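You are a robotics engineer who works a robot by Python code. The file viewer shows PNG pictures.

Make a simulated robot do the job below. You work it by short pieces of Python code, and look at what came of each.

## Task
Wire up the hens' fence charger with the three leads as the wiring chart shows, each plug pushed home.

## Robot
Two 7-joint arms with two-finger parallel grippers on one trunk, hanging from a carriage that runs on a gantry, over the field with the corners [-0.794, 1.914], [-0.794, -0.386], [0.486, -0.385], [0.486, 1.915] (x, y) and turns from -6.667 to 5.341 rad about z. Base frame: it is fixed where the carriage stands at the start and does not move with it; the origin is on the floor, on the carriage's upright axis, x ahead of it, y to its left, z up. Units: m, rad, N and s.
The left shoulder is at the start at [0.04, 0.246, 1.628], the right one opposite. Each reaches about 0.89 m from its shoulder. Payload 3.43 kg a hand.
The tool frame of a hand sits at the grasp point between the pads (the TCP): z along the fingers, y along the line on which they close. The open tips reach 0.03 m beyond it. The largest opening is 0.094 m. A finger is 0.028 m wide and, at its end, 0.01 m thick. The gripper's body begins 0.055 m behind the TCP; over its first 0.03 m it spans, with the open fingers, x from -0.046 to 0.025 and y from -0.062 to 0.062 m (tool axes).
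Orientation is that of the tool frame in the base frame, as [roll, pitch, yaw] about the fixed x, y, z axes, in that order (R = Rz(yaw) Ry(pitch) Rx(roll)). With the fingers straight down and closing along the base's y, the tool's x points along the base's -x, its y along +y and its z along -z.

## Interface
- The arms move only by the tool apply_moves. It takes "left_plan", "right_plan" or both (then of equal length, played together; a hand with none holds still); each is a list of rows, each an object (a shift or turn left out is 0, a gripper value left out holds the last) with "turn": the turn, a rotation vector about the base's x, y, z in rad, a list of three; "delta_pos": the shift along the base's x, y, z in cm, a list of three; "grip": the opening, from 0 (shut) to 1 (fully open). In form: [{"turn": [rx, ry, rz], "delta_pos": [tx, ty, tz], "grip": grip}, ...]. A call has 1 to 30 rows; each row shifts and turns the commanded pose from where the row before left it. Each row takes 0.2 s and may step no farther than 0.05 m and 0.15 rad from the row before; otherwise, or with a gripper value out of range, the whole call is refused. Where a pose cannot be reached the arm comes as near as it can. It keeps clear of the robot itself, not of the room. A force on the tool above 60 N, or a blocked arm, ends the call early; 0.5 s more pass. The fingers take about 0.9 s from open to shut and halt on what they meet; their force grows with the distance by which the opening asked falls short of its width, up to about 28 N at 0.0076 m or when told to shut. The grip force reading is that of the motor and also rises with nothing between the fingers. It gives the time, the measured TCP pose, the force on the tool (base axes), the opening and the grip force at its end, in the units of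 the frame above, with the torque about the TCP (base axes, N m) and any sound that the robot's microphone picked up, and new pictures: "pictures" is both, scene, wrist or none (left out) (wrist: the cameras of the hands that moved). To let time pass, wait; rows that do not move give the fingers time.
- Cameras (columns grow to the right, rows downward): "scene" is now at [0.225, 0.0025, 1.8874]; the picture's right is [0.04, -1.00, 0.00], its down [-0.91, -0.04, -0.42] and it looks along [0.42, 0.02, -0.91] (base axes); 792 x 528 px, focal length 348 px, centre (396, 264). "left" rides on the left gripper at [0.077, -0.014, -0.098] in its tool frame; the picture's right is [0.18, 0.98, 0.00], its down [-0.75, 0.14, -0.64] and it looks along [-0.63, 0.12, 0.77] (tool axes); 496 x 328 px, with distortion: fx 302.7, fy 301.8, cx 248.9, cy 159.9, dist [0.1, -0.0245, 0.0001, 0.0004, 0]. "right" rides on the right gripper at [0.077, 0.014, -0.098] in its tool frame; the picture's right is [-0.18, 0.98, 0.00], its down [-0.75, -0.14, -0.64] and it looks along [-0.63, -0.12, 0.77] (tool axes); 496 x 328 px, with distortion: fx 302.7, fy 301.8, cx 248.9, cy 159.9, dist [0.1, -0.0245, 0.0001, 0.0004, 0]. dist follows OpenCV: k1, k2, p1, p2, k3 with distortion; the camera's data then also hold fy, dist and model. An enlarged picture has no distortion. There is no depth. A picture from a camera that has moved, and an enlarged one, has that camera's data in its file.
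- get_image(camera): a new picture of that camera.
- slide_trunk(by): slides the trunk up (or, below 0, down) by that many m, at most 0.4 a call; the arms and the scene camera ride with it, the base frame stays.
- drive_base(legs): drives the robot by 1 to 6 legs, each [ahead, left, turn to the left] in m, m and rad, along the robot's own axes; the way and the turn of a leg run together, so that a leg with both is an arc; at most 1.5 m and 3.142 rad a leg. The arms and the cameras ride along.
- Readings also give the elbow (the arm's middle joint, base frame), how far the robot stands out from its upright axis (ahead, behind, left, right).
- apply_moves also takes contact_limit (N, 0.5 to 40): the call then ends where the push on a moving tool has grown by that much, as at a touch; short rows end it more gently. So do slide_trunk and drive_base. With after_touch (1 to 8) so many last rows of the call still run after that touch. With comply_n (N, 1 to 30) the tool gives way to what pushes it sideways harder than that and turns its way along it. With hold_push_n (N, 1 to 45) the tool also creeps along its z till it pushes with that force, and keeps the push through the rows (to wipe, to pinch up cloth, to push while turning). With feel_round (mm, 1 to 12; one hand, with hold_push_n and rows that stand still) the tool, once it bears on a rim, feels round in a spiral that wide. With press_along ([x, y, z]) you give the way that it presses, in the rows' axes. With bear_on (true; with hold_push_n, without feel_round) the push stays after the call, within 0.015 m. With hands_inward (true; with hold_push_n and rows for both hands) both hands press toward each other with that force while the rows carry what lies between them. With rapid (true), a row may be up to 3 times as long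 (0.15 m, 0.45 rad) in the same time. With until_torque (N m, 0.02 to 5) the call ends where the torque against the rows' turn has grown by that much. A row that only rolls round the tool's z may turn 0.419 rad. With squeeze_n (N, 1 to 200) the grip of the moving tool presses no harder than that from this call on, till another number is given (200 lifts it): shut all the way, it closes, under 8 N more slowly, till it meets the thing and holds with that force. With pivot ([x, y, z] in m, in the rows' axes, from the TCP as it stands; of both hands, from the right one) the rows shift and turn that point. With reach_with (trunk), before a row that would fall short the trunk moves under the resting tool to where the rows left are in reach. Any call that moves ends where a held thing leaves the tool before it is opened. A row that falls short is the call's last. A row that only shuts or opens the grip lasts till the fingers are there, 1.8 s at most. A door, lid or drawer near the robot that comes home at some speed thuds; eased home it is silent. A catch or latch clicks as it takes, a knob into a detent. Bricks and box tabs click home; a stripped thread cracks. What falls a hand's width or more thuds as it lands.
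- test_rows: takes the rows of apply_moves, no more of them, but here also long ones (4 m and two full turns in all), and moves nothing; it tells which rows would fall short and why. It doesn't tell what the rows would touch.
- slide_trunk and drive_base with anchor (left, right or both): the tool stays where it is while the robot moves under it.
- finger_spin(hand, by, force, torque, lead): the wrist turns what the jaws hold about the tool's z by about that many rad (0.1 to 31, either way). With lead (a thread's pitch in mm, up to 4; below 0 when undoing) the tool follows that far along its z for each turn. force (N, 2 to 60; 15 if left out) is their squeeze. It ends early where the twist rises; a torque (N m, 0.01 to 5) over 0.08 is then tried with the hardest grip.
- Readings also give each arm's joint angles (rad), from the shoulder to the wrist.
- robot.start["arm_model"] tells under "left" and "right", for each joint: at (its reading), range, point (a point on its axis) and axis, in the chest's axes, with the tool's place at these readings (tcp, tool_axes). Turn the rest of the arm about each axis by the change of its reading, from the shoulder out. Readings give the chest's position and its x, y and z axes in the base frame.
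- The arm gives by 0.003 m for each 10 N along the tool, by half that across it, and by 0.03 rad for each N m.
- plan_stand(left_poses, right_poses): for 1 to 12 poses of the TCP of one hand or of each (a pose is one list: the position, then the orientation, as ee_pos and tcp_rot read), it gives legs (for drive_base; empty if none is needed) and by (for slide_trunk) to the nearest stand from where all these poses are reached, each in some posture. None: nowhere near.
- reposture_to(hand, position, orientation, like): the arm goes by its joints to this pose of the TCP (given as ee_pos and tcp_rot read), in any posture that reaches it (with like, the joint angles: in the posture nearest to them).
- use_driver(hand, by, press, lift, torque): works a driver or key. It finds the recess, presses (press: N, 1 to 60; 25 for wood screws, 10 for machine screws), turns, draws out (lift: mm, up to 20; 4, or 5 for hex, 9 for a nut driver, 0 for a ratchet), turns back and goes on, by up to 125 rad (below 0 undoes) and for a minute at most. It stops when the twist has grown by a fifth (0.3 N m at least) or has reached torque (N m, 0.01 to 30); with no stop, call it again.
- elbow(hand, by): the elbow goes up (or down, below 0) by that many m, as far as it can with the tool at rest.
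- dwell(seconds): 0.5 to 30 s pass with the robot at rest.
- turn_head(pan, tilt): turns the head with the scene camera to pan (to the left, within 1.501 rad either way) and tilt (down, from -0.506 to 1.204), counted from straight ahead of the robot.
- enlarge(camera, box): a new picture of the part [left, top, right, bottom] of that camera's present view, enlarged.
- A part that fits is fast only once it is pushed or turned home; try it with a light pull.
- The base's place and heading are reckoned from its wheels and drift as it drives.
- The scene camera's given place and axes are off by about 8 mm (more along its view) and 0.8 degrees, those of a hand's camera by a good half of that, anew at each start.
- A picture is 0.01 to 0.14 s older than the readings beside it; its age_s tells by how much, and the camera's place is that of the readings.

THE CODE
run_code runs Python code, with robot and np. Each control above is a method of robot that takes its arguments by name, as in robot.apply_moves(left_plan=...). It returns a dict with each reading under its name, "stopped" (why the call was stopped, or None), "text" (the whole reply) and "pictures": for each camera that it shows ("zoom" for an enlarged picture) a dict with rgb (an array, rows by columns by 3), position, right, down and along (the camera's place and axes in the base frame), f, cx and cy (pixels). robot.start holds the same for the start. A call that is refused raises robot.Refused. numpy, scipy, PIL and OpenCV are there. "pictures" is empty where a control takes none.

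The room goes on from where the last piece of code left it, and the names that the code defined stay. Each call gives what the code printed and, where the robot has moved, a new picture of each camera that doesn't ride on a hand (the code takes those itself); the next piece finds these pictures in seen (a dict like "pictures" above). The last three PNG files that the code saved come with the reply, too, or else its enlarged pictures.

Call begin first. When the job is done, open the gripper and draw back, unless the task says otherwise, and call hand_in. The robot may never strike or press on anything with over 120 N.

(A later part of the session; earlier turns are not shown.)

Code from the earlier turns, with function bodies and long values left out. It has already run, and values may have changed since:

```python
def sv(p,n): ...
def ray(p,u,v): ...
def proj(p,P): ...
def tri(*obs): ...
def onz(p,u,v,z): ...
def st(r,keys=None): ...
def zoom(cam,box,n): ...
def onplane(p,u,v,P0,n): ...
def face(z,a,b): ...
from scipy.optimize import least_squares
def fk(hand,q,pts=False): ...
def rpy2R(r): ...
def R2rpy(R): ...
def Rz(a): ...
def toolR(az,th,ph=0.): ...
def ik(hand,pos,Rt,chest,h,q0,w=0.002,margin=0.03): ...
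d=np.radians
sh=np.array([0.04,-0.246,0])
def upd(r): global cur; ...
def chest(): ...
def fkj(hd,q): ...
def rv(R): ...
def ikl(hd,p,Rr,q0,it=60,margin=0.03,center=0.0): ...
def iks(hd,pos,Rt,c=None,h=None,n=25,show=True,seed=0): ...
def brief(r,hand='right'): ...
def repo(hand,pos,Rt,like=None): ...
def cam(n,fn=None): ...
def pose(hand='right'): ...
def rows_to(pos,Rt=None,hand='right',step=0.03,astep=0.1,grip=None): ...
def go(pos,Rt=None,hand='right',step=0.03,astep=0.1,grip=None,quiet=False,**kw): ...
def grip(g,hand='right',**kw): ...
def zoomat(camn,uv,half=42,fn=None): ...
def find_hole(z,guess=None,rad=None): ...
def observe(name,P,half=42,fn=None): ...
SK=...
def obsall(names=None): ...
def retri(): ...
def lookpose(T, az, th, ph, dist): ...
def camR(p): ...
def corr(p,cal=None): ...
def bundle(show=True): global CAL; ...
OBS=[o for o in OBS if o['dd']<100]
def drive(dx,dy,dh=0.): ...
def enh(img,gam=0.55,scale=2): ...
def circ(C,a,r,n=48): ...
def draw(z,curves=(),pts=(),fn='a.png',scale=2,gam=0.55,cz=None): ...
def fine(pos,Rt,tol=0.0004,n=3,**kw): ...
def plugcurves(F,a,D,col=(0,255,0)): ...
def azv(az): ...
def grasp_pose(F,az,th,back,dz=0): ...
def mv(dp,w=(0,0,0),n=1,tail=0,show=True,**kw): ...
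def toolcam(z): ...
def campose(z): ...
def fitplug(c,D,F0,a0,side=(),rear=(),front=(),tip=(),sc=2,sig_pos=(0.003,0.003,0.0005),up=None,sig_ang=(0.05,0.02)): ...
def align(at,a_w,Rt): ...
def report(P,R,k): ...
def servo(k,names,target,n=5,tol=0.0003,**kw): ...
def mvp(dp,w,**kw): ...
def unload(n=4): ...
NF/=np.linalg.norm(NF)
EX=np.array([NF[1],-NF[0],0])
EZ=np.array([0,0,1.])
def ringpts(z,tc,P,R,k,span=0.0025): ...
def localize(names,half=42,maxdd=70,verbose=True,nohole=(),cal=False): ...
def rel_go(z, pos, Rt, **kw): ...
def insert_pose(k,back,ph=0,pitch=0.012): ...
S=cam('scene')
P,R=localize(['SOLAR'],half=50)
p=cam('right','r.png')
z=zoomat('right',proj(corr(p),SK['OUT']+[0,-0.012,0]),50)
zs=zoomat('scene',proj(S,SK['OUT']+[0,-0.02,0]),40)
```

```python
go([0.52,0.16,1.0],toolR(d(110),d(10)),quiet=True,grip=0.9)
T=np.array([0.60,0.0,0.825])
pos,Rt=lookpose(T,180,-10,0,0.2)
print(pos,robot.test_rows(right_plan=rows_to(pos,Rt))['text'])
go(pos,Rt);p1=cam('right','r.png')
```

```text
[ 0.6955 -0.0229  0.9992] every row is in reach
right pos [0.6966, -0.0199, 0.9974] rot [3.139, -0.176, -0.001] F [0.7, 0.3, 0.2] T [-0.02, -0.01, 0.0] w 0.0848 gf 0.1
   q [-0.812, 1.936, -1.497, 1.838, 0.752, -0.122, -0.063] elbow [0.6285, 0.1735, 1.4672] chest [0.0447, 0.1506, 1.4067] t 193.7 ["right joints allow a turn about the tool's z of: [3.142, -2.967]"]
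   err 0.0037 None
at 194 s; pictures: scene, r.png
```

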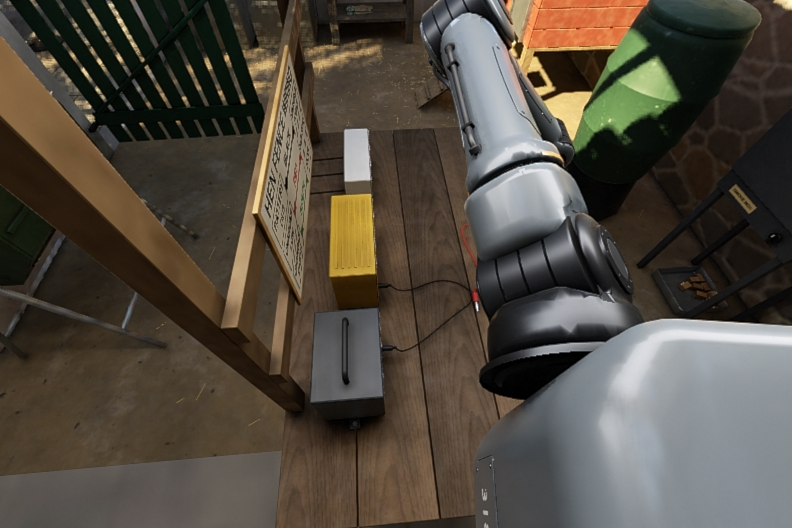

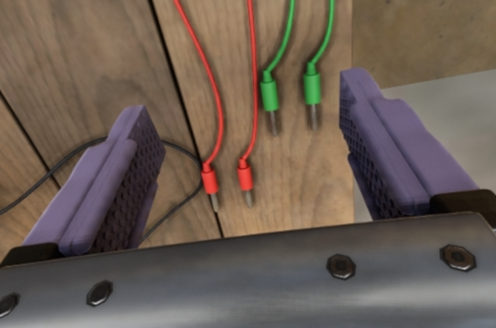

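```python
c=corr(p1)
for uv in ((210,181),(246,179),(270,96),(313,89)): print(onz(c,*uv,0.826))
T=np.array([0.565,0.03,0.826])
pos,Rt=lookpose(T,180,-12,0,0.095);go(pos,Rt)
p2=cam('right');z2=zoomat('right',proj(corr(p2),T),85);draw(z2,fn='a.png',gam=0.7)
pos,Rt=lookpose(T,100,-5,0,0.095)
print(robot.test_rows(right_plan=rows_to(pos,Rt))['text'])
go(pos,Rt)
p3=cam('right','r.png');z3=zoomat('right',proj(corr(p3),T),85);draw(z3,fn='b.png',gam=0.7);
```

```text
[0.5811 0.0448 0.826 ]
[0.5774 0.0057 0.826 ]
[ 0.6643 -0.0328  0.826 ]
[ 0.664 -0.072  0.826]
right pos [0.6032, 0.0167, 0.912] rot [3.141, -0.213, 0.003] F [0.1, 0.0, -0.4] T [0.0, 0.0, 0.04] w 0.0848 gf 0.1
   q [-0.731, 1.754, -1.3, 1.977, 0.522, -0.436, -0.227] elbow [0.6347, 0.1335, 1.4253] chest [0.0447, 0.1505, 1.4067] t 195.1 ["right joints allow a turn about the tool's z of: [3.142, -2.793]"]
   err 0.0052 None
every row is in reach
right pos [0.5644, -0.0244, 0.9036] rot [-3.14, -0.084, -1.401] F [-0.2, 0.1, -0.5] T [-0.03, 0.01, 0.0] w 0.0848 gf 0.1
   q [-0.654, 1.719, -1.401, 1.946, 0.421, -0.246, 1.185] elbow [0.6315, 0.1237, 1.4201] chest [0.0447, 0.1505, 1.4067] t 198.5 ["right joints allow a turn about the tool's z of: [1.745, -4.189]"]
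   err 0.0016 None
at 198 s; pictures: scene, a.png, r.png, b.png
```

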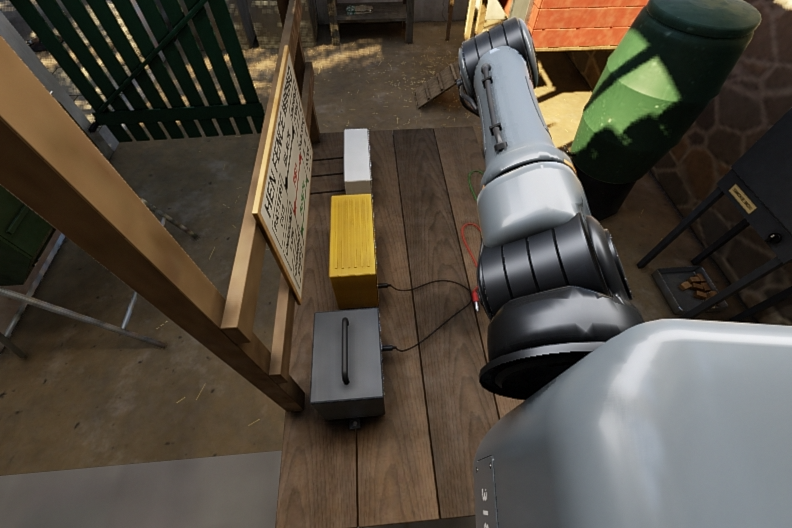

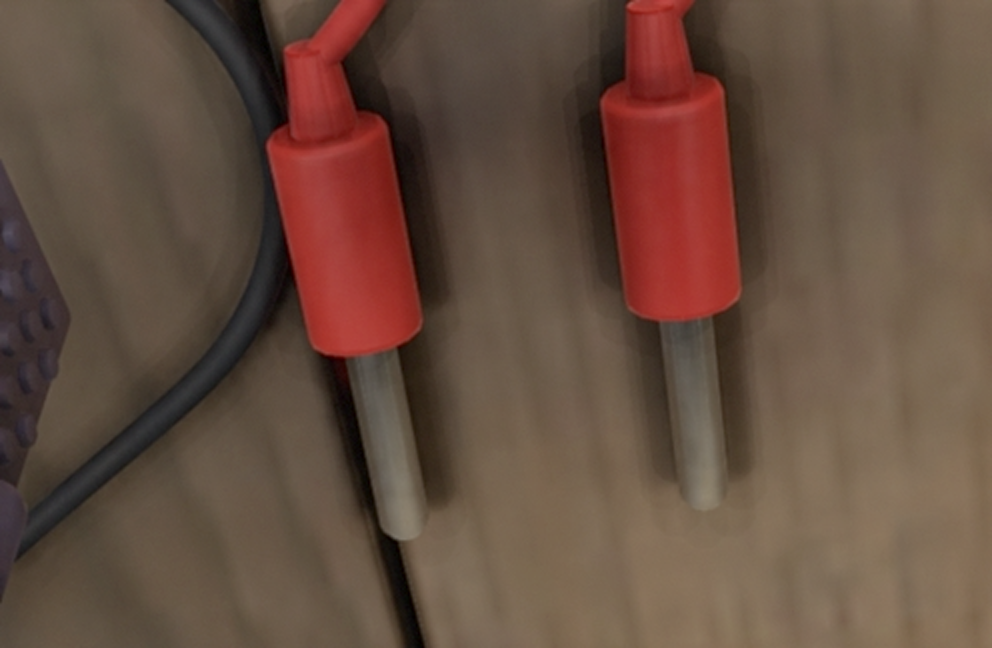

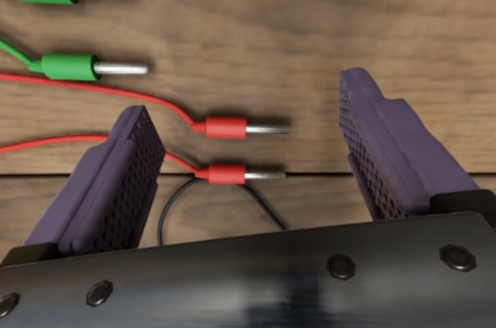

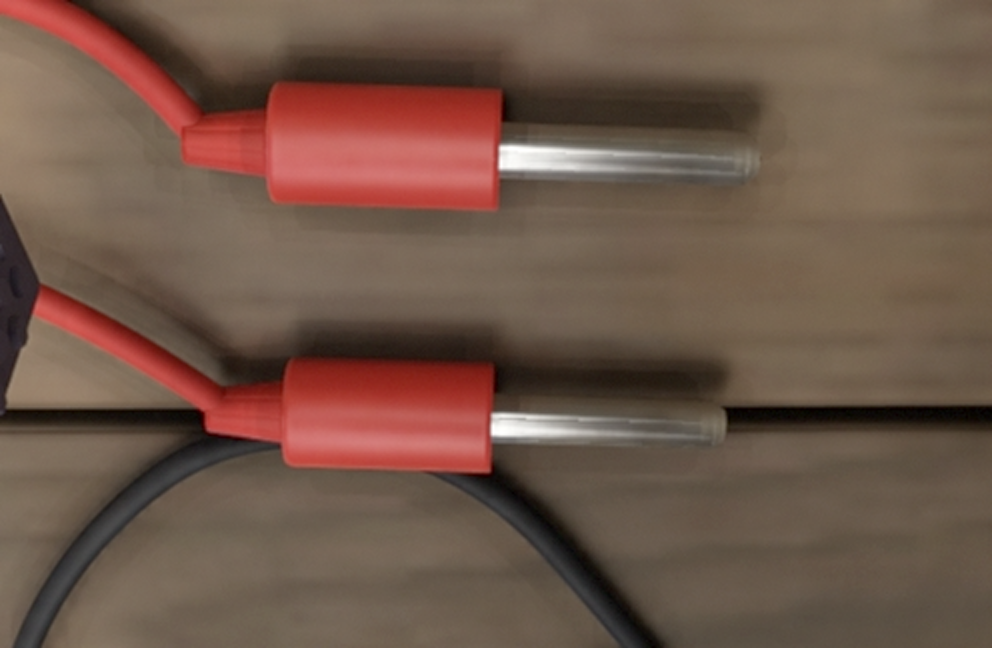

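```python
c2,c3=corr(z2),corr(z3)
for n,a,b in [('1 tip',(404,528),(726,424)),('1 front',(368,325),(492,418)),('1 rear',(326,138),(284,411)),('2 tip',(704,498),(760,160)),('2 front',(684,292),(500,149)),('2 rear',(662,98),(268,143))]:
    print(n,tri((c2,a[0]/2,a[1]/2),(c3,b[0]/2,b[1]/2)))
for uv in ((270,200),(240,330),(150,425),(30,535)): print(onz(c2,uv[0]/2,uv[1]/2,0.8205))
S=seen['scene']
for uv in ((400,351),(420,341),(440,326),(460,311),(474,297),(462,286),(440,281),(420,286),(400,290)): print(onz(S,*uv,0.8205))
print('ref R1',onz(S,475,297,0.826))
```

```text
1 tip (array([0.5356, 0.048 , 0.8224]), [0.0001, 0.0001])
1 front (array([0.5659, 0.0461, 0.8235]), [0.0003, 0.0003])
1 rear (array([0.5918, 0.0448, 0.8249]), [0.0006, 0.0006])
2 tip (array([0.5344, 0.0084, 0.8233]), [0.0004, 0.0004])
2 front (array([0.5643, 0.0069, 0.8237]), [0.0002, 0.0002])
2 rear (array([0.5904, 0.0056, 0.8256]), [0.0004, 0.0004])
[0.5832 0.0548 0.8205]
[0.5666 0.0628 0.8205]
[0.555  0.078  0.8205]
[0.5411 0.0988 0.8205]
[0.4303 0.272  0.8205]
[0.4525 0.2189 0.8205]
[0.4892 0.1621 0.8205]
[0.5278 0.1024 0.8205]
[0.5665 0.0567 0.8205]
[0.6032 0.0835 0.8205]
[0.6239 0.1427 0.8205]
[0.6121 0.2009 0.8205]
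[0.6036 0.2578 0.8205]
ref R1 [0.5636 0.0555 0.826 ]
at 198 s; pictures: none, as the robot has not moved
```

```python
RED=dict(L=0.026,R=0.0072,pin=0.030,r=0.0031,rel=0.009)
C=np.array([0.541,0.099,0.8205]);Rt=toolR(d(124),d(0))
go(C+[0,0,0.03+0.035],Rt,grip=0.28,quiet=True)
go(C+[0,0,0.03+0.006],Rt,step=0.01)
p=cam('right');draw(p,pts=[(C,(0,255,0))],cz=corr(p),fn='a.png')
```

```text
right pos [0.5411, 0.0999, 0.8561] rot [3.139, 0.002, -0.978] F [0.0, 0.9, -0.6] T [-0.01, -0.01, 0.01] w 0.0268 gf 0.1
   q [-0.513, 1.639, -1.15, 1.965, 0.101, -0.33, 0.824] elbow [0.6306, 0.1137, 1.3941] chest [0.0446, 0.1505, 1.4067] t 201.2 ["right joints allow a turn about the tool's z of: [2.094, -3.84]"]
   err 0.001 None
at 201 s; pictures: scene, a.png
```

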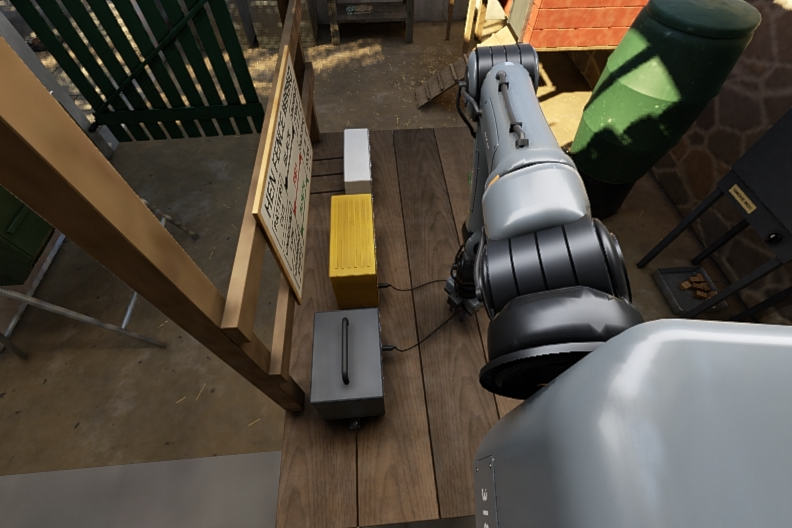

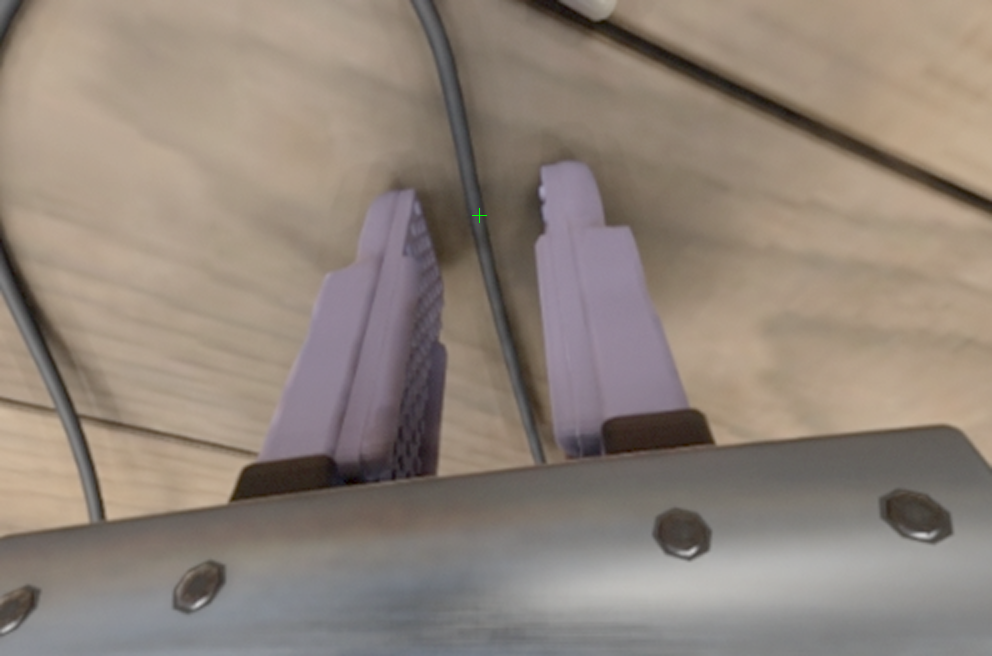

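```python
mv([0,0,-0.011],n=14,contact_limit=3)
grip(0.015)
mv([0,0,0.005],n=2)
mv([-0.06,0.02,0],w=[0,0,-0.15],n=14,contact_limit=3)
p=cam('right','a.png')
mv([0,0,-0.003],n=2)
grip(0.25)
mv([0,0,0.06],n=4)
pos,Rt=lookpose([0.56,0.06,0.826],150,-5,0,0.2);go(pos,Rt,grip=0.9);p=cam('right','r.png')
```

```text
right pos [0.5426, 0.0988, 0.8505] rot [3.141, 0.002, -0.978] F [-0.2, 0.2, -0.4] T [0.02, 0.03, -0.02] w 0.0268 gf 0.0
   q [-0.51, 1.623, -1.147, 1.946, 0.094, -0.326, 0.82] elbow [0.6325, 0.1086, 1.3915] chest [0.0447, 0.1505, 1.4066] t 203.8 ["right joints allow a turn about the tool's z of: [2.094, -3.84]", "stopped in row 10 (right hand): the force on the tool changed by as much as was asked; the commanded pose now lies on the row's line, as far along as the tool got"]
right pos [0.5427, 0.0988, 0.8505] rot [3.141, 0.002, -0.978] F [0.2, -0.4, -0.2] T [-0.03, -0.02, 0.01] w 0.003 gf 28.1
   q [-0.51, 1.623, -1.147, 1.946, 0.094, -0.326, 0.82] elbow [0.6325, 0.1086, 1.3915] chest [0.0447, 0.1505, 1.4067] t 204.6 ["right joints allow a turn about the tool's z of: [2.094, -3.84]"]
right pos [0.5394, 0.1012, 0.8561] rot [3.141, 0.002, -0.978] F [-0.5, 0.8, -0.7] T [0.02, 0.0, 0.0] w 0.003 gf 28.2
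   q [-0.511, 1.639, -1.148, 1.965, 0.098, -0.33, 0.826] elbow [0.633, 0.1128, 1.3952] chest [0.0447, 0.1505, 1.4066] t 205.3 ["right joints allow a turn about the tool's z of: [2.094, -3.84]"]
right pos [0.4806, 0.1189, 0.8554] rot [-3.14, 0.001, -1.123] F [-0.2, 0.0, -0.7] T [0.03, 0.04, -0.02] w 0.003 gf 28.3
   q [-0.48, 1.571, -1.121, 2.082, 0.035, -0.511, 0.96] elbow [0.6256, 0.1031, 1.375] chest [0.0447, 0.1505, 1.4066] t 208.6 ["right joints allow a turn about the tool's z of: [1.92, -3.84]"]
right pos [0.4814, 0.1182, 0.8522] rot [-3.14, 0.001, -1.123] F [0.0, -0.9, 1.1] T [0.0, -0.03, 0.0] w 0.003 gf 28.3
   q [-0.48, 1.566, -1.121, 2.075, 0.033, -0.51, 0.958] elbow [0.6321, 0.1035, 1.3741] chest [0.0446, 0.1505, 1.4066] t 209.1 ["right joints allow a turn about the tool's z of: [1.92, -3.84]"]
right pos [0.4815, 0.1183, 0.8522] rot [-3.14, 0.001, -1.123] F [-0.2, 0.1, 0.5] T [0.03, 0.03, 0.01] w 0.0229 gf 0.1
   q [-0.48, 1.566, -1.119, 2.075, 0.033, -0.51, 0.958] elbow [0.6321, 0.1035, 1.3741] chest [0.0447, 0.1505, 1.4067] t 209.9 ["right joints allow a turn about the tool's z of: [1.92, -3.84]"]
right pos [0.4813, 0.1186, 0.9122] rot [-3.14, 0.001, -1.123] F [-0.8, -0.4, -1.7] T [-0.03, -0.01, 0.01] w 0.0229 gf 0.1
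   q [-0.503, 1.758, -1.164, 2.25, 0.119, -0.513, 0.991] elbow [0.6334, 0.1325, 1.4307] chest [0.0447, 0.1505, 1.4066] t 211.2 ["right joints allow a turn about the tool's z of: [1.92, -4.014]"]
right pos [0.6421, -0.0141, 0.9895] rot [3.14, -0.085, -0.531] F [-0.2, 0.0, 0.7] T [0.03, -0.01, 0.0] w 0.0844 gf 0.0
   q [-0.663, 1.96, -1.545, 1.965, 0.606, -0.089, 0.387] elbow [0.6253, 0.1668, 1.4836] chest [0.0447, 0.1506, 1.4067] t 213.2 ["right joints allow a turn about the tool's z of: [2.618, -3.491]"]
   err 0.0028 None
at 213 s; pictures: scene, a.png, r.png
```

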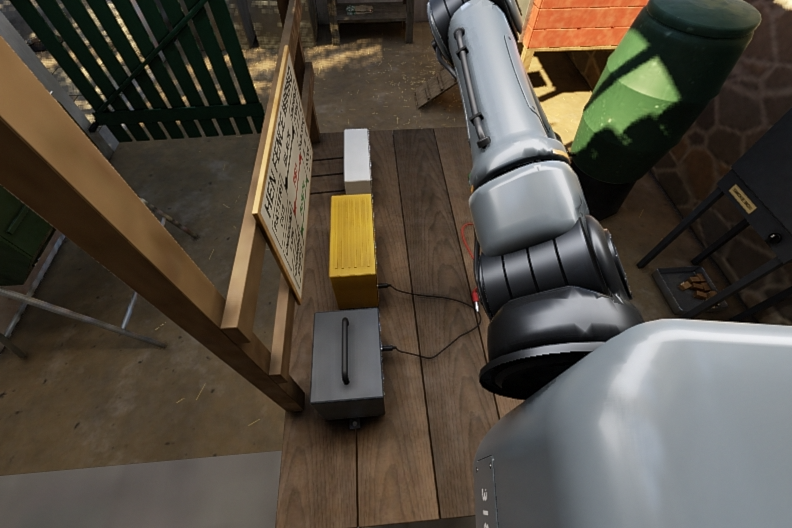

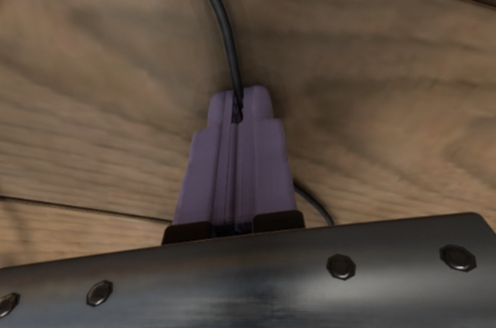

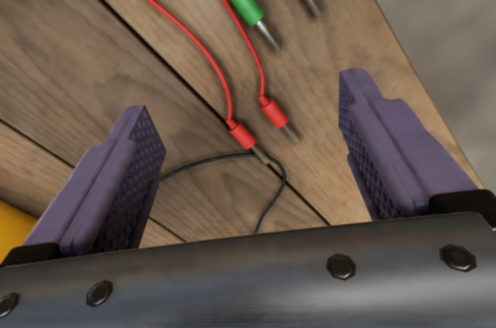

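```python
c,h=chest()
for cz_ in (1.25,1.3):
  for ph in (-15,-25,-35):
    Rt=toolR(d(90),d(20.5),d(ph)); pos=SK['HEN']-[0,0.017,0]-0.03*Rt[:,2]
    wr=pos-0.19*Rt[:,2]; s=np.array([c[0],c[1],cz_])+Rz(h)@sh;print(cz_,ph,round(np.linalg.norm(wr-s),3))
mv([0,0,0.06],n=3)
r=upd(robot.slide_trunk(by=-0.13));brief(r)
F1=np.array([0.5659,0.0461,0.8255]);az1=176.8;PD=RED
pos,Rt=grasp_pose(F1,az1,20.5,0.017,0.03)
print(robot.test_rows(right_plan=rows_to(pos,Rt))['text'])
go(pos+[0,0,0.02],Rt,grip=0.28,quiet=True);go(pos,Rt)
p=cam('right','r.png');z=zoomat('right',proj(corr(p),F1-azv(az1)*0.0),75)
draw(z,plugcurves(F1,azv(az1),RED),cz=corr(z),fn='a.png',gam=0.7);
```

```text
1.25 -15 0.659
1.25 -25 0.63
1.25 -35 0.607
1.3 -15 0.674
1.3 -25 0.647
1.3 -35 0.626
right pos [0.6417, -0.0141, 1.0506] rot [3.14, -0.09, -0.524] F [0.4, 0.2, 0.8] T [-0.01, 0.01, 0.02] w 0.0844 gf 0.0
   q [-0.709, 2.103, -1.648, 2.068, 0.74, -0.033, 0.372] elbow [0.6126, 0.2019, 1.5195] chest [0.0447, 0.1505, 1.4072] t 214.2 ["right joints allow a turn about the tool's z of: [2.793, -3.316]"]
right pos [0.6425, -0.0142, 0.9212] rot [3.14, -0.089, -0.526] F [0.7, -0.5, -0.1] T [-0.02, 0.0, 0.02] w 0.0844 gf 0.2
   q [-0.709, 2.103, -1.651, 2.068, 0.744, -0.03, 0.372] elbow [0.6129, 0.2041, 1.3876] chest [0.0452, 0.1509, 1.2763] t 216.3 []
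every row is in reach
right pos [0.5921, 0.0457, 0.8824] rot [3.137, 0.36, -0.061] F [0.2, 0.0, 0.1] T [-0.01, 0.01, -0.03] w 0.0268 gf 0.1
   q [-0.778, 2.065, -1.391, 1.953, 0.632, 0.396, 0.045] elbow [0.6174, 0.2049, 1.3651] chest [0.0451, 0.151, 1.2763] t 218.9 ["right joints allow a turn about the tool's z of: [3.142, -3.142]"]
   err 0.0021 None
at 219 s; pictures: scene, r.png, a.png
```

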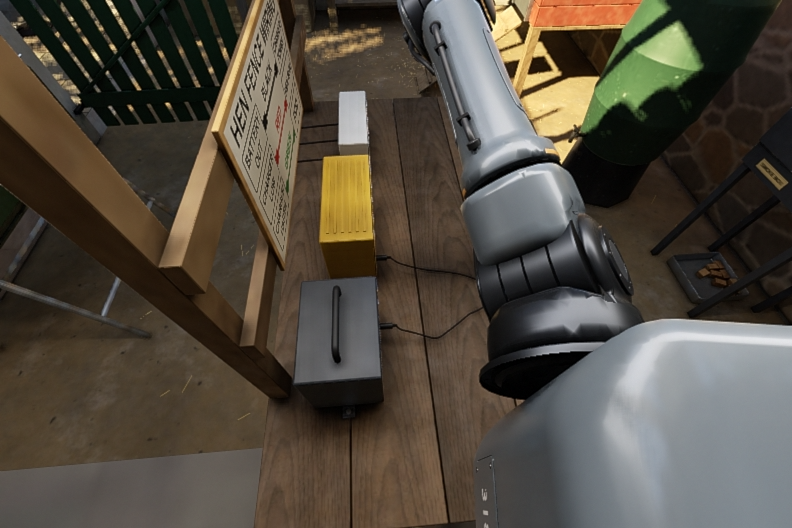

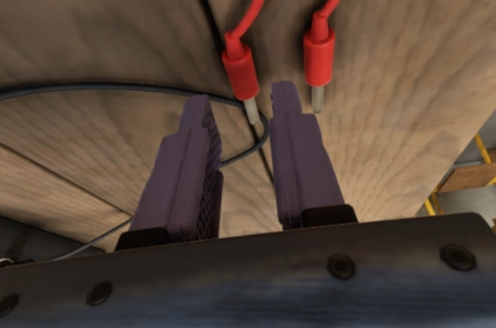

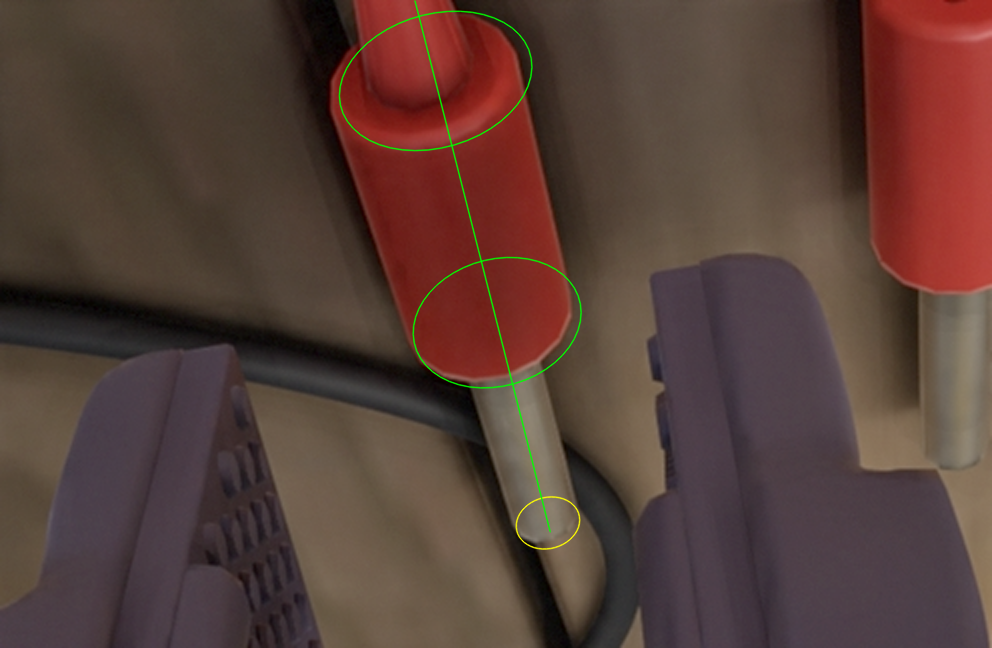

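```python
RED['R']=0.007;RED['tipback']=0.001;cz=corr(z)
F1,a1=fitplug(cz,RED,F1,azv(az1),side=[(345,155),(380,255),(408,335),(530,115),(550,205),(568,285)],rear=[(331,85),(343,57),(470,13),(500,27),(516,53)],front=[(420,358),(445,375),(485,380),(540,362),(568,322)],tip=[(547,522)],sig_pos=(0.005,0.005,0.0005),sig_ang=(0.1,0.01))
az1=np.degrees(np.arctan2(a1[1],a1[0]))%360;print(F1,az1)
def descend(z,F,a,th=20.5,back=0.0165):
    az=np.degrees(np.arctan2(a[1],a[0]))%360
    pos,Rt=grasp_pose(F,az,th,back,0.003)
    rel_go(z,pos,Rt,contact_limit=4)
    r=mv([0,0,-0.009],n=12,contact_limit=3)
    mv([0,0,-0.001],n=1,tail=2)
    z=zoomat('right',(244,135),75);Pc,Rc=campose(z);print('corner',Pc+Rc@np.array([0.014,0,0.03]))
    draw(z,plugcurves(F,a,PD),cz=corr(z),fn='c.png',gam=0.7);return z
z=descend(z,F1,a1)
```

```text
fit [-0.0003 -0.0004 -0.0002  0.0148 -0.0004] res [ 0.21  0.11  0.02  0.06  0.03  0.02 -0.08 -0.07 -0.09  0.01  0.06 -0.07
 -0.12 -0.16  0.07 -0.13  0.05 -0.   -0.07]
[0.5662 0.0465 0.8253] 177.64552776560365
right pos [0.5943, 0.0449, 0.8577] rot [3.139, 0.359, -0.044] F [-0.3, -1.5, 0.9] T [-0.01, -0.01, -0.02] w 0.0268 gf 0.0
   q [-0.785, 2.004, -1.33, 1.902, 0.571, 0.382, 0.03] elbow [0.6224, 0.1961, 1.3548] chest [0.045, 0.1509, 1.2763] t 220.3 ["right joints allow a turn about the tool's z of: [3.142, -3.142]"]
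right pos [0.594, 0.0441, 0.8535] rot [3.139, 0.359, -0.044] F [0.2, 0.2, 0.1] T [0.0, -0.03, -0.01] w 0.0268 gf 0.0
   q [-0.785, 1.99, -1.319, 1.89, 0.56, 0.38, 0.028] elbow [0.6279, 0.1889, 1.3469] chest [0.0452, 0.1509, 1.2765] t 222.3 ["right joints allow a turn about the tool's z of: [3.142, -3.142]", "stopped in row 8 (right hand): the force on the tool changed by as much as was asked; the commanded pose now lies on the row's line, as far along as the tool got"]
right pos [0.5939, 0.0441, 0.8535] rot [3.14, 0.357, -0.041] F [1.5, 0.2, 2.4] T [0.03, -0.03, 0.01] w 0.0268 gf 0.1
   q [-0.785, 1.99, -1.318, 1.892, 0.559, 0.377, 0.028] elbow [0.6279, 0.1889, 1.3469] chest [0.0454, 0.1509, 1.2765] t 223.0 ["right joints allow a turn about the tool's z of: [3.142, -3.142]"]
corner [0.5957 0.0452 0.8185]
at 223 s; pictures: scene, c.png
```

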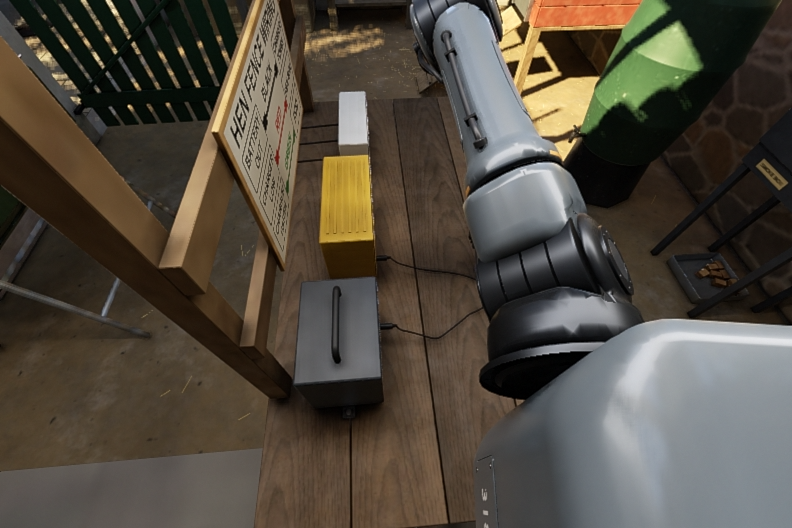

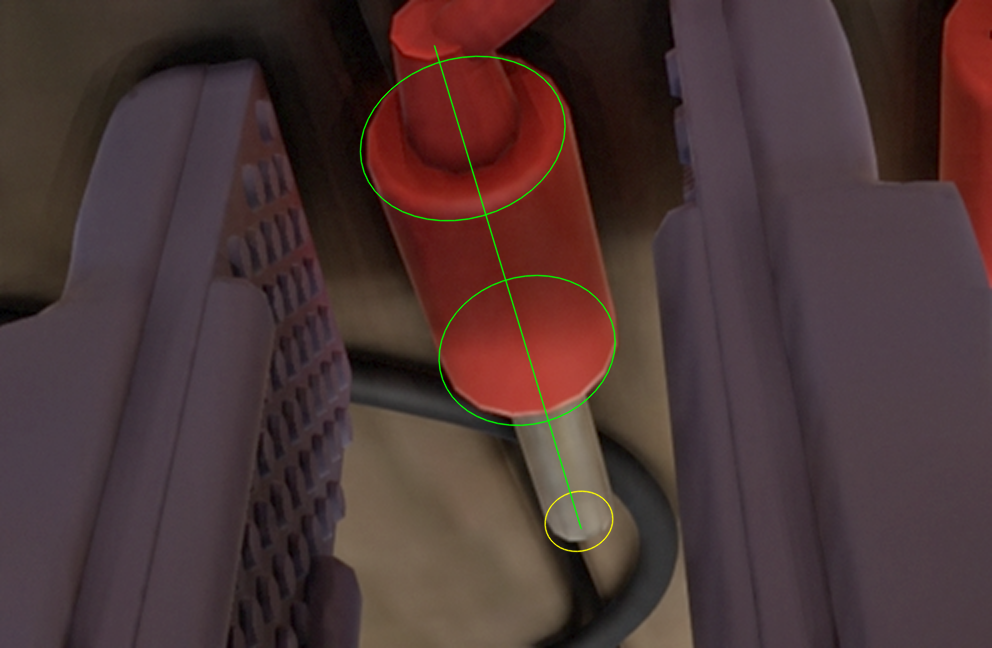

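```python
tc=toolcam(z);Rg=pose()[1]
upt=Rg.T@EZ;upt[1]=0;upt/=np.linalg.norm(upt);at=np.array([upt[2],0,-upt[0]])
A0=np.array([0.014,0.001,0.03])+upt*0.0068;Ft=A0+at*0.030
Fp,ap=fitplug(tc,RED,Ft,at,side=[(385,210),(420,300),(445,365),(580,150),(598,240),(615,325)],rear=[(367,150),(378,108),(515,58),(545,72),(567,105)],front=[(455,390),(480,408),(520,415),(580,398),(610,365)],tip=[(579,518)],up=upt,sig_pos=(0.003,0.002,0.0005),sig_ang=(0.05,0.01))
print(Fp,ap,np.degrees(np.arcsin(ap[2])))
grip(0.0)
mv([0,0,0.05],n=8)
Ft=Fp.copy();Ft[1]=0.001;at=ap.copy();at[1]=0;at/=np.linalg.norm(at)
p=cam('right','r.png');z=zoomat('right',(244,130),60);tc=toolcam(z);draw(z,plugcurves(Ft,at,RED),cz=tc,fn='b.png',gam=0.5);
```

```text
fit [ 0.0001 -0.0008 -0.0009 -0.0036 -0.0033] res [ 0.08 -0.07 -0.17  0.13  0.02 -0.09 -0.02 -0.09 -0.21 -0.09 -0.08  0.02
 -0.1  -0.29 -0.13 -0.03  0.08  0.06  0.08]
[-0.0163  0.0002  0.035 ] [-0.9358 -0.0036  0.3526] 20.644223087873833
right pos [0.5935, 0.0437, 0.8532] rot [3.141, 0.355, -0.043] F [0.4, -1.2, 3.4] T [-0.02, -0.01, -0.03] w 0.0127 gf 27.9
   q [-0.785, 1.99, -1.319, 1.894, 0.56, 0.374, 0.026] elbow [0.6279, 0.1889, 1.3469] chest [0.0453, 0.1507, 1.2765] t 223.8 ["right joints allow a turn about the tool's z of: [3.142, -3.142]"]
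right pos [0.5932, 0.0453, 0.9015] rot [3.141, 0.358, -0.041] F [0.0, 0.3, -0.8] T [0.02, 0.01, 0.02] w 0.0127 gf 27.9
   q [-0.757, 2.112, -1.44, 1.979, 0.654, 0.421, 0.028] elbow [0.6108, 0.2137, 1.3821] chest [0.0451, 0.1509, 1.2765] t 225.9 ["right joints allow a turn about the tool's z of: [3.142, -3.142]"]
at 226 s; pictures: scene, r.png, b.png
```

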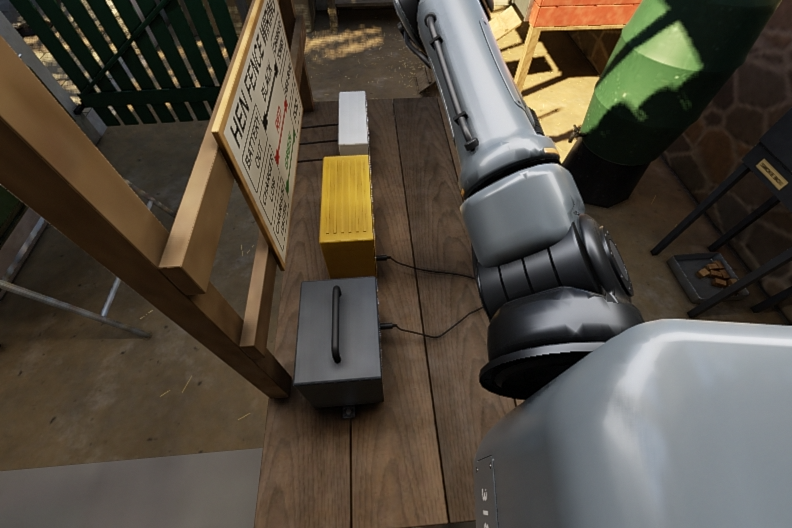

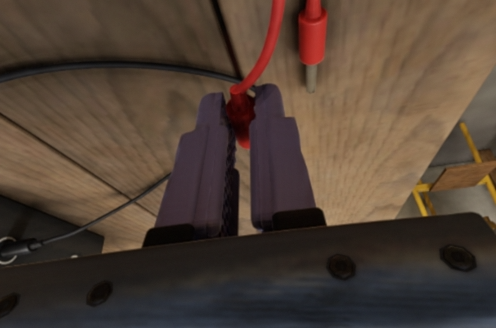

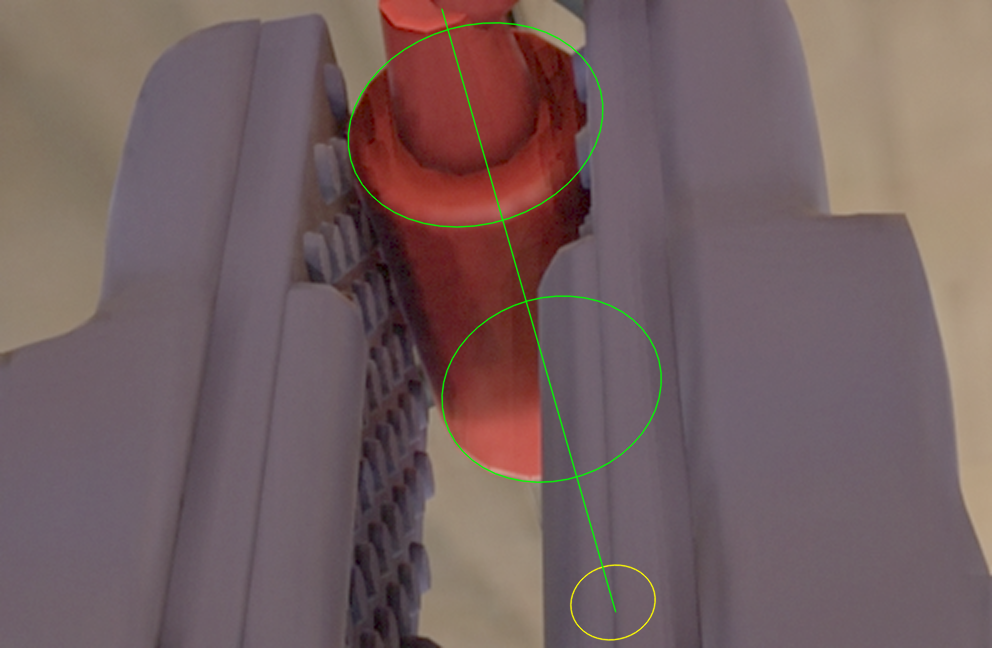

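```python
pos,Ri=insert_pose('HEN',0.05,ph=-25)
print(pos)
mid=np.array([0.76,0.11,0.93]);Rm=toolR(d(125),d(20),d(-5))
print(robot.test_rows(right_plan=rows_to(pos,Ri,astep=0.07))['text'])
go(mid,Rm,step=0.012,astep=0.07)
go(pos+[0,0,0.01],Ri,step=0.012,astep=0.07)
pos,Ri=insert_pose('HEN',0.018,ph=-25);go(pos+Ri[:,1]*0.012,Ri,step=0.01)
P,R=localize(['HEN','ORCH','ROD']);e=report(P,R,'HEN');p=cam('right','r.png')
z=zoomat('right',(244,130),60);tc=toolcam(z);draw(z,plugcurves(Ft,at,PD),cz=tc,fn='b.png',gam=0.5);
```

```text
[0.9665 0.2029 0.8912]
every row is in reach
right pos [0.757, 0.108, 0.9322] rot [-3.053, 0.344, -0.926] F [0.0, 0.2, -0.5] T [-0.03, -0.01, -0.04] w 0.0127 gf 28.1
   q [-0.304, 2.025, -1.682, 1.56, 0.838, 0.543, 1.129] elbow [0.6149, 0.1432, 1.392] chest [0.0451, 0.1509, 1.2758] t 229.5 ["right joints allow a turn about the tool's z of: [2.967, -4.363]"]
   err 0.0042 None
right pos [0.9712, 0.202, 0.8994] rot [-2.676, 0.34, -1.406] F [-0.3, -0.1, 0.3] T [-0.02, 0.0, 0.01] w 0.0127 gf 28.3
   q [-0.08, 1.735, -1.388, 1.005, 0.349, 0.333, 1.532] elbow [0.6312, 0.1137, 1.3008] chest [0.0451, 0.1509, 1.2758] t 233.9 ["right joints allow a turn about the tool's z of: [1.571, -4.887]"]
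   err 0.0051 None
right pos [0.9551, 0.2353, 0.8861] rot [-2.676, 0.34, -1.406] F [0.0, -0.3, -0.4] T [-0.02, 0.06, -0.03] w 0.0127 gf 27.8
   q [-0.073, 1.738, -1.274, 1.089, 0.22, 0.274, 1.449] elbow [0.6289, 0.118, 1.302] chest [0.0451, 0.1509, 1.2758] t 235.1 ["right joints allow a turn about the tool's z of: [1.745, -4.887]"]
   err 0.0006 None
loc ['HEN', 'ORCH', 'ROD'] {'HEN': 14, 'ORCH': 72, 'ROD': 72} dP mm [ 1.1  0.7 -2.5] dR [ 0.0097  0.0012 -0.0032] ring rms mm 0.19
tip - hole mm [-10.06 -15.99  -7.08] axis [-0.003  1.     0.025]
at 235 s; pictures: scene, loc.png, r.png, b.png
```

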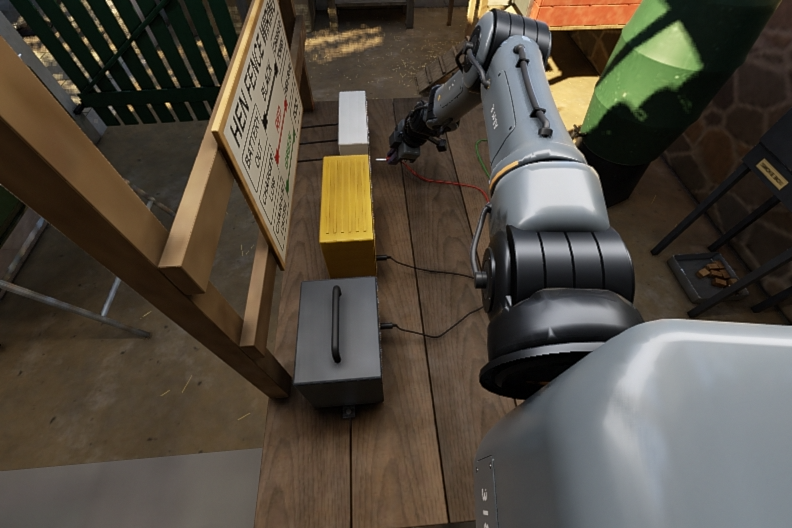

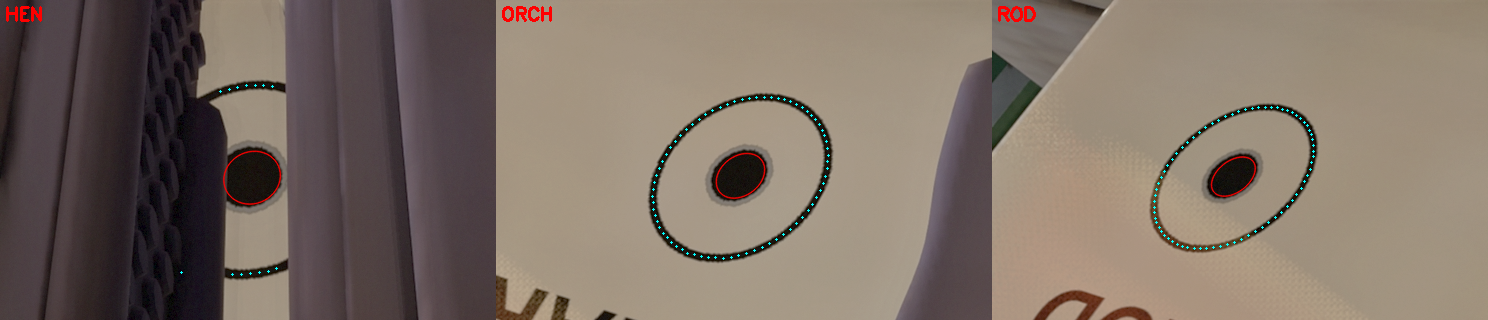

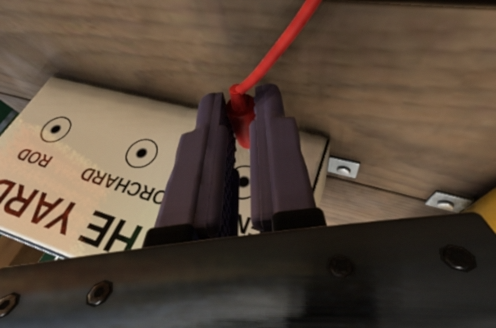

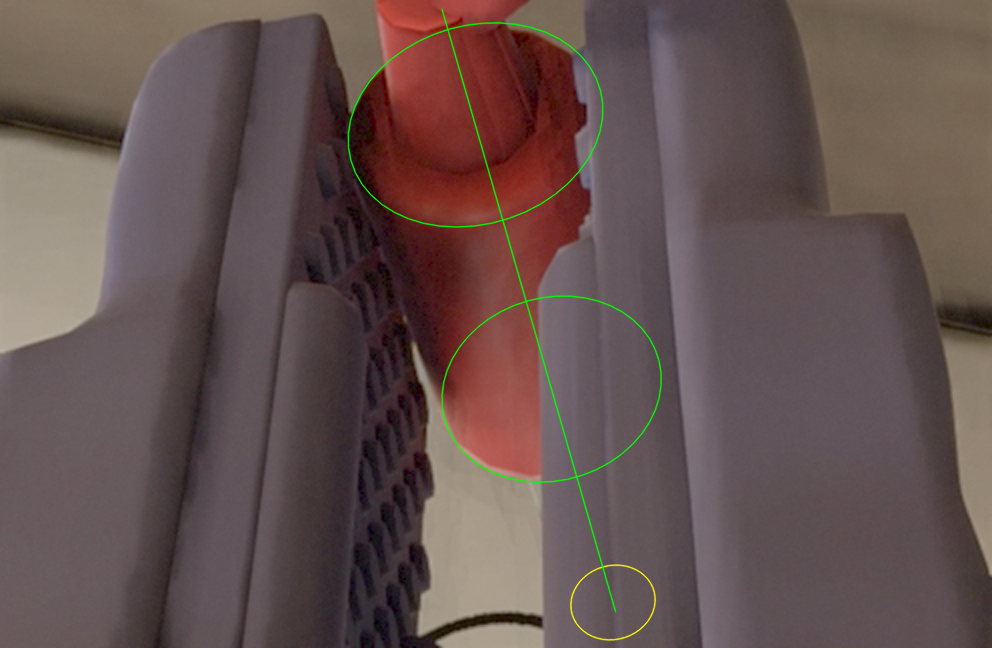

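```python
def ringcheck(names,P,R,half=42):
    for k in names:
        p=cam('right');uv=proj(toolcam(p),R.T@(SK[k]-P));z=zoomat('right',uv,half);tc=toolcam(z);pts=np.array(ringpts(z,tc,P,R,k))
        if len(pts)<20: continue
        D=np.c_[(pts[:,0]-z['cx'])/z['f'],(pts[:,1]-z['cy'])/z['f'],np.ones(len(pts))]@camR(tc).T@R.T
        o=P+R@tc['position'];Q=o+D*(((SK[k]-o)@NF)/(D@NF))[:,None]-SK[k];X=Q@EX*1000;Zz=Q@EZ*1000
        def f(x):
            a=X-x[0];b=Zz-x[1];return (np.hypot((a+x[4]*b)/x[2],b/x[3])-1)*11
        s=least_squares(f,[0,0,11.5,11.5,0],loss='soft_l1',f_scale=0.1);print(k,len(pts),'centre,rx,rz,shear',np.round(s.x,3),'rms',np.round(np.sqrt((f(s.x)**2).mean()),3))
ringcheck(['ORCH','ROD'],P,R)
R_read=pose()[1];print(rv(R@R_read.T))
```

```text
ORCH 72 centre,rx,rz,shear [ 0.018  0.022 11.605 11.509 -0.001] rms 0.019
ROD 72 centre,rx,rz,shear [-0.078 -0.025 11.706 11.539 -0.004] rms 0.021
[ 0.0096  0.0016 -0.0028]
at 235 s; pictures: 504_zoom.png, 506_zoom.png
```

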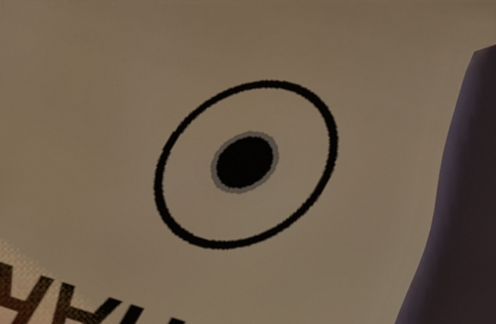

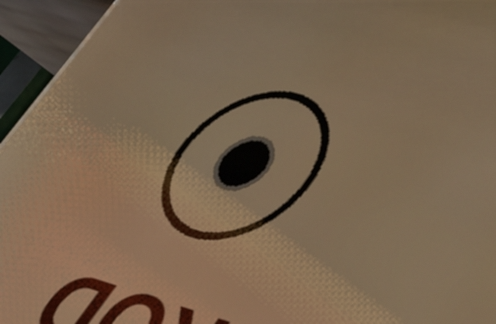

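```python
out={}
for o in OBS:
    z=o['cam'];c=corr(z);k=o['name']
    Q=onplane(c,*o['uv'],SK[k],NF);sk0=SK[k].copy();SK[k]=Q
    Pc,Rc=campose(z);tc=toolcam(z);pts=np.array(ringpts(z,tc,Pc,Rc,k));SK[k]=sk0
    if len(pts)<40: continue
    rr=np.median([np.linalg.norm(onplane(c,u,v,Q,NF)-Q) for u,v in pts])
    out.setdefault(tuple(np.round(o['P0'],3)),[]).append((k,round(rr*1000,2),round(Q[0],4)))
for k,v in out.items(): print(v)
```

```text
[('OUT', np.float64(11.48), np.float64(0.4402)), ('POWER', np.float64(11.51), np.float64(0.612)), ('EARTH', np.float64(11.53), np.float64(0.6742)), ('HIGH', np.float64(11.52), np.float64(0.799))]
[('POWER', np.float64(11.48), np.float64(0.6118)), ('EARTH', np.float64(11.5), np.float64(0.6737)), ('HIGH', np.float64(11.46), np.float64(0.798))]
[('POWER', np.float64(11.55), np.float64(0.6101)), ('EARTH', np.float64(11.56), np.float64(0.6724)), ('LOW', np.float64(11.59), np.float64(0.7348))]
[('POWER', np.float64(11.52), np.float64(0.6113)), ('EARTH', np.float64(11.56), np.float64(0.6735)), ('LOW', np.float64(11.57), np.float64(0.7357)), ('HIGH', np.float64(11.47), np.float64(0.7982))]
[('OUT', np.float64(11.51), np.float64(0.4394)), ('POWER', np.float64(11.52), np.float64(0.612)), ('EARTH', np.float64(11.54), np.float64(0.6742)), ('LOW', np.float64(11.58), np.float64(0.7365))]
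[('EARTH', np.float64(11.49), np.float64(0.6732)), ('LOW', np.float64(11.52), np.float64(0.7353)), ('HIGH', np.float64(11.46), np.float64(0.7973))]
[('EARTH', np.float64(11.44), np.float64(0.6741)), ('LOW', np.float64(11.46), np.float64(0.736)), ('HIGH', np.float64(11.43), np.float64(0.798))]
[('OUT', np.float64(11.51), np.float64(0.4393)), ('POWER', np.float64(11.51), np.float64(0.6113)), ('EARTH', np.float64(11.51), np.float64(0.6734)), ('LOW', np.float64(11.55), np.float64(0.7356))]
[('OUT', np.float64(11.54), np.float64(0.4401)), ('POWER', np.float64(11.47), np.float64(0.6111)), ('EARTH', np.float64(11.47), np.float64(0.673)), ('HIGH', np.float64(11.35), np.float64(0.7973))]
[('HEN', np.float64(11.51), np.float64(0.9763)), ('ORCH', np.float64(11.56), np.float64(1.0576)), ('ROD', np.float64(11.62), np.float64(1.1396))]
[('HEN', np.float64(11.59), np.float64(0.9766)), ('ORCH', np.float64(11.64), np.float64(1.058)), ('ROD', np.float64(11.7), np.float64(1.1401))]
[('HEN', np.float64(11.59), np.float64(0.9755)), ('ORCH', np.float64(11.65), np.float64(1.0567))]
[('OUT', np.float64(11.48), np.float64(0.439)), ('EARTH', np.float64(11.5), np.float64(0.6734))]
[('SOLAR', np.float64(11.45), np.float64(0.3501)), ('OUT', np.float64(11.44), np.float64(0.4397))]
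[('SOLAR', np.float64(11.49), np.float64(0.3505)), ('OUT', np.float64(11.47), np.float64(0.4403))]
at 235 s; pictures: none, as the robot has not moved
```

```python
for k,x in dict(HEN=0.9758,ORCH=1.0558,ROD=1.1358).items(): SK[k]=np.array([x,0.3098+0.002*(x-0.9758),0.8675])
NF=np.array([-0.002,1,0]);NF/=np.linalg.norm(NF);EX=np.array([NF[1],-NF[0],0]);RING=0.0115
P,R=localize(['HEN','ORCH','ROD']);e=report(P,R,'HEN');ringcheck(['ORCH','ROD'],P,R)
P,R=servo('HEN',['ORCH','ROD'],np.array([0,-0.003,0.0]),n=7,tol=0.0005)
P,R=localize(['ORCH','ROD']);e=report(P,R,'HEN')
S=cam('scene');zs=zoomat('scene',proj(S,SK['HEN']+[0,-0.03,0]),50);draw(zs,fn='b.png',scale=1);
```

```text
loc ['HEN', 'ORCH', 'ROD'] {'HEN': 15, 'ORCH': 72, 'ROD': 72} dP mm [ 0.7  0.3 -1.5] dR [0.0012 0.0037 0.0003] ring rms mm 0.13
tip - hole mm [-10.02 -15.61  -7.09] axis [-0.006  1.     0.016]
ORCH 72 centre,rx,rz,shear [ 0.013  0.008 11.48  11.478  0.003] rms 0.019
ROD 72 centre,rx,rz,shear [-0.015 -0.02  11.507 11.489  0.006] rms 0.023
tip - hole mm [-10.31 -16.1   -6.94] axis [-0.008  1.     0.017]
tip - hole mm [-0.54 -3.08 -0.39] axis [-0.009  1.     0.017]
tip - hole mm [-0.84 -3.09 -0.5 ] axis [-0.008  1.     0.018]
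tip - hole mm [ 0.26 -3.24  0.45] axis [-0.008  1.     0.018]
loc ['ORCH', 'ROD'] {'ORCH': 72, 'ROD': 72} dP mm [ 0.2 -0.  -1.6] dR [0.003  0.0035 0.0023] ring rms mm 0.03
tip - hole mm [ 0.27 -3.24  0.45] axis [-0.008  1.     0.018]
at 238 s; pictures: scene, loc.png, b.png
```

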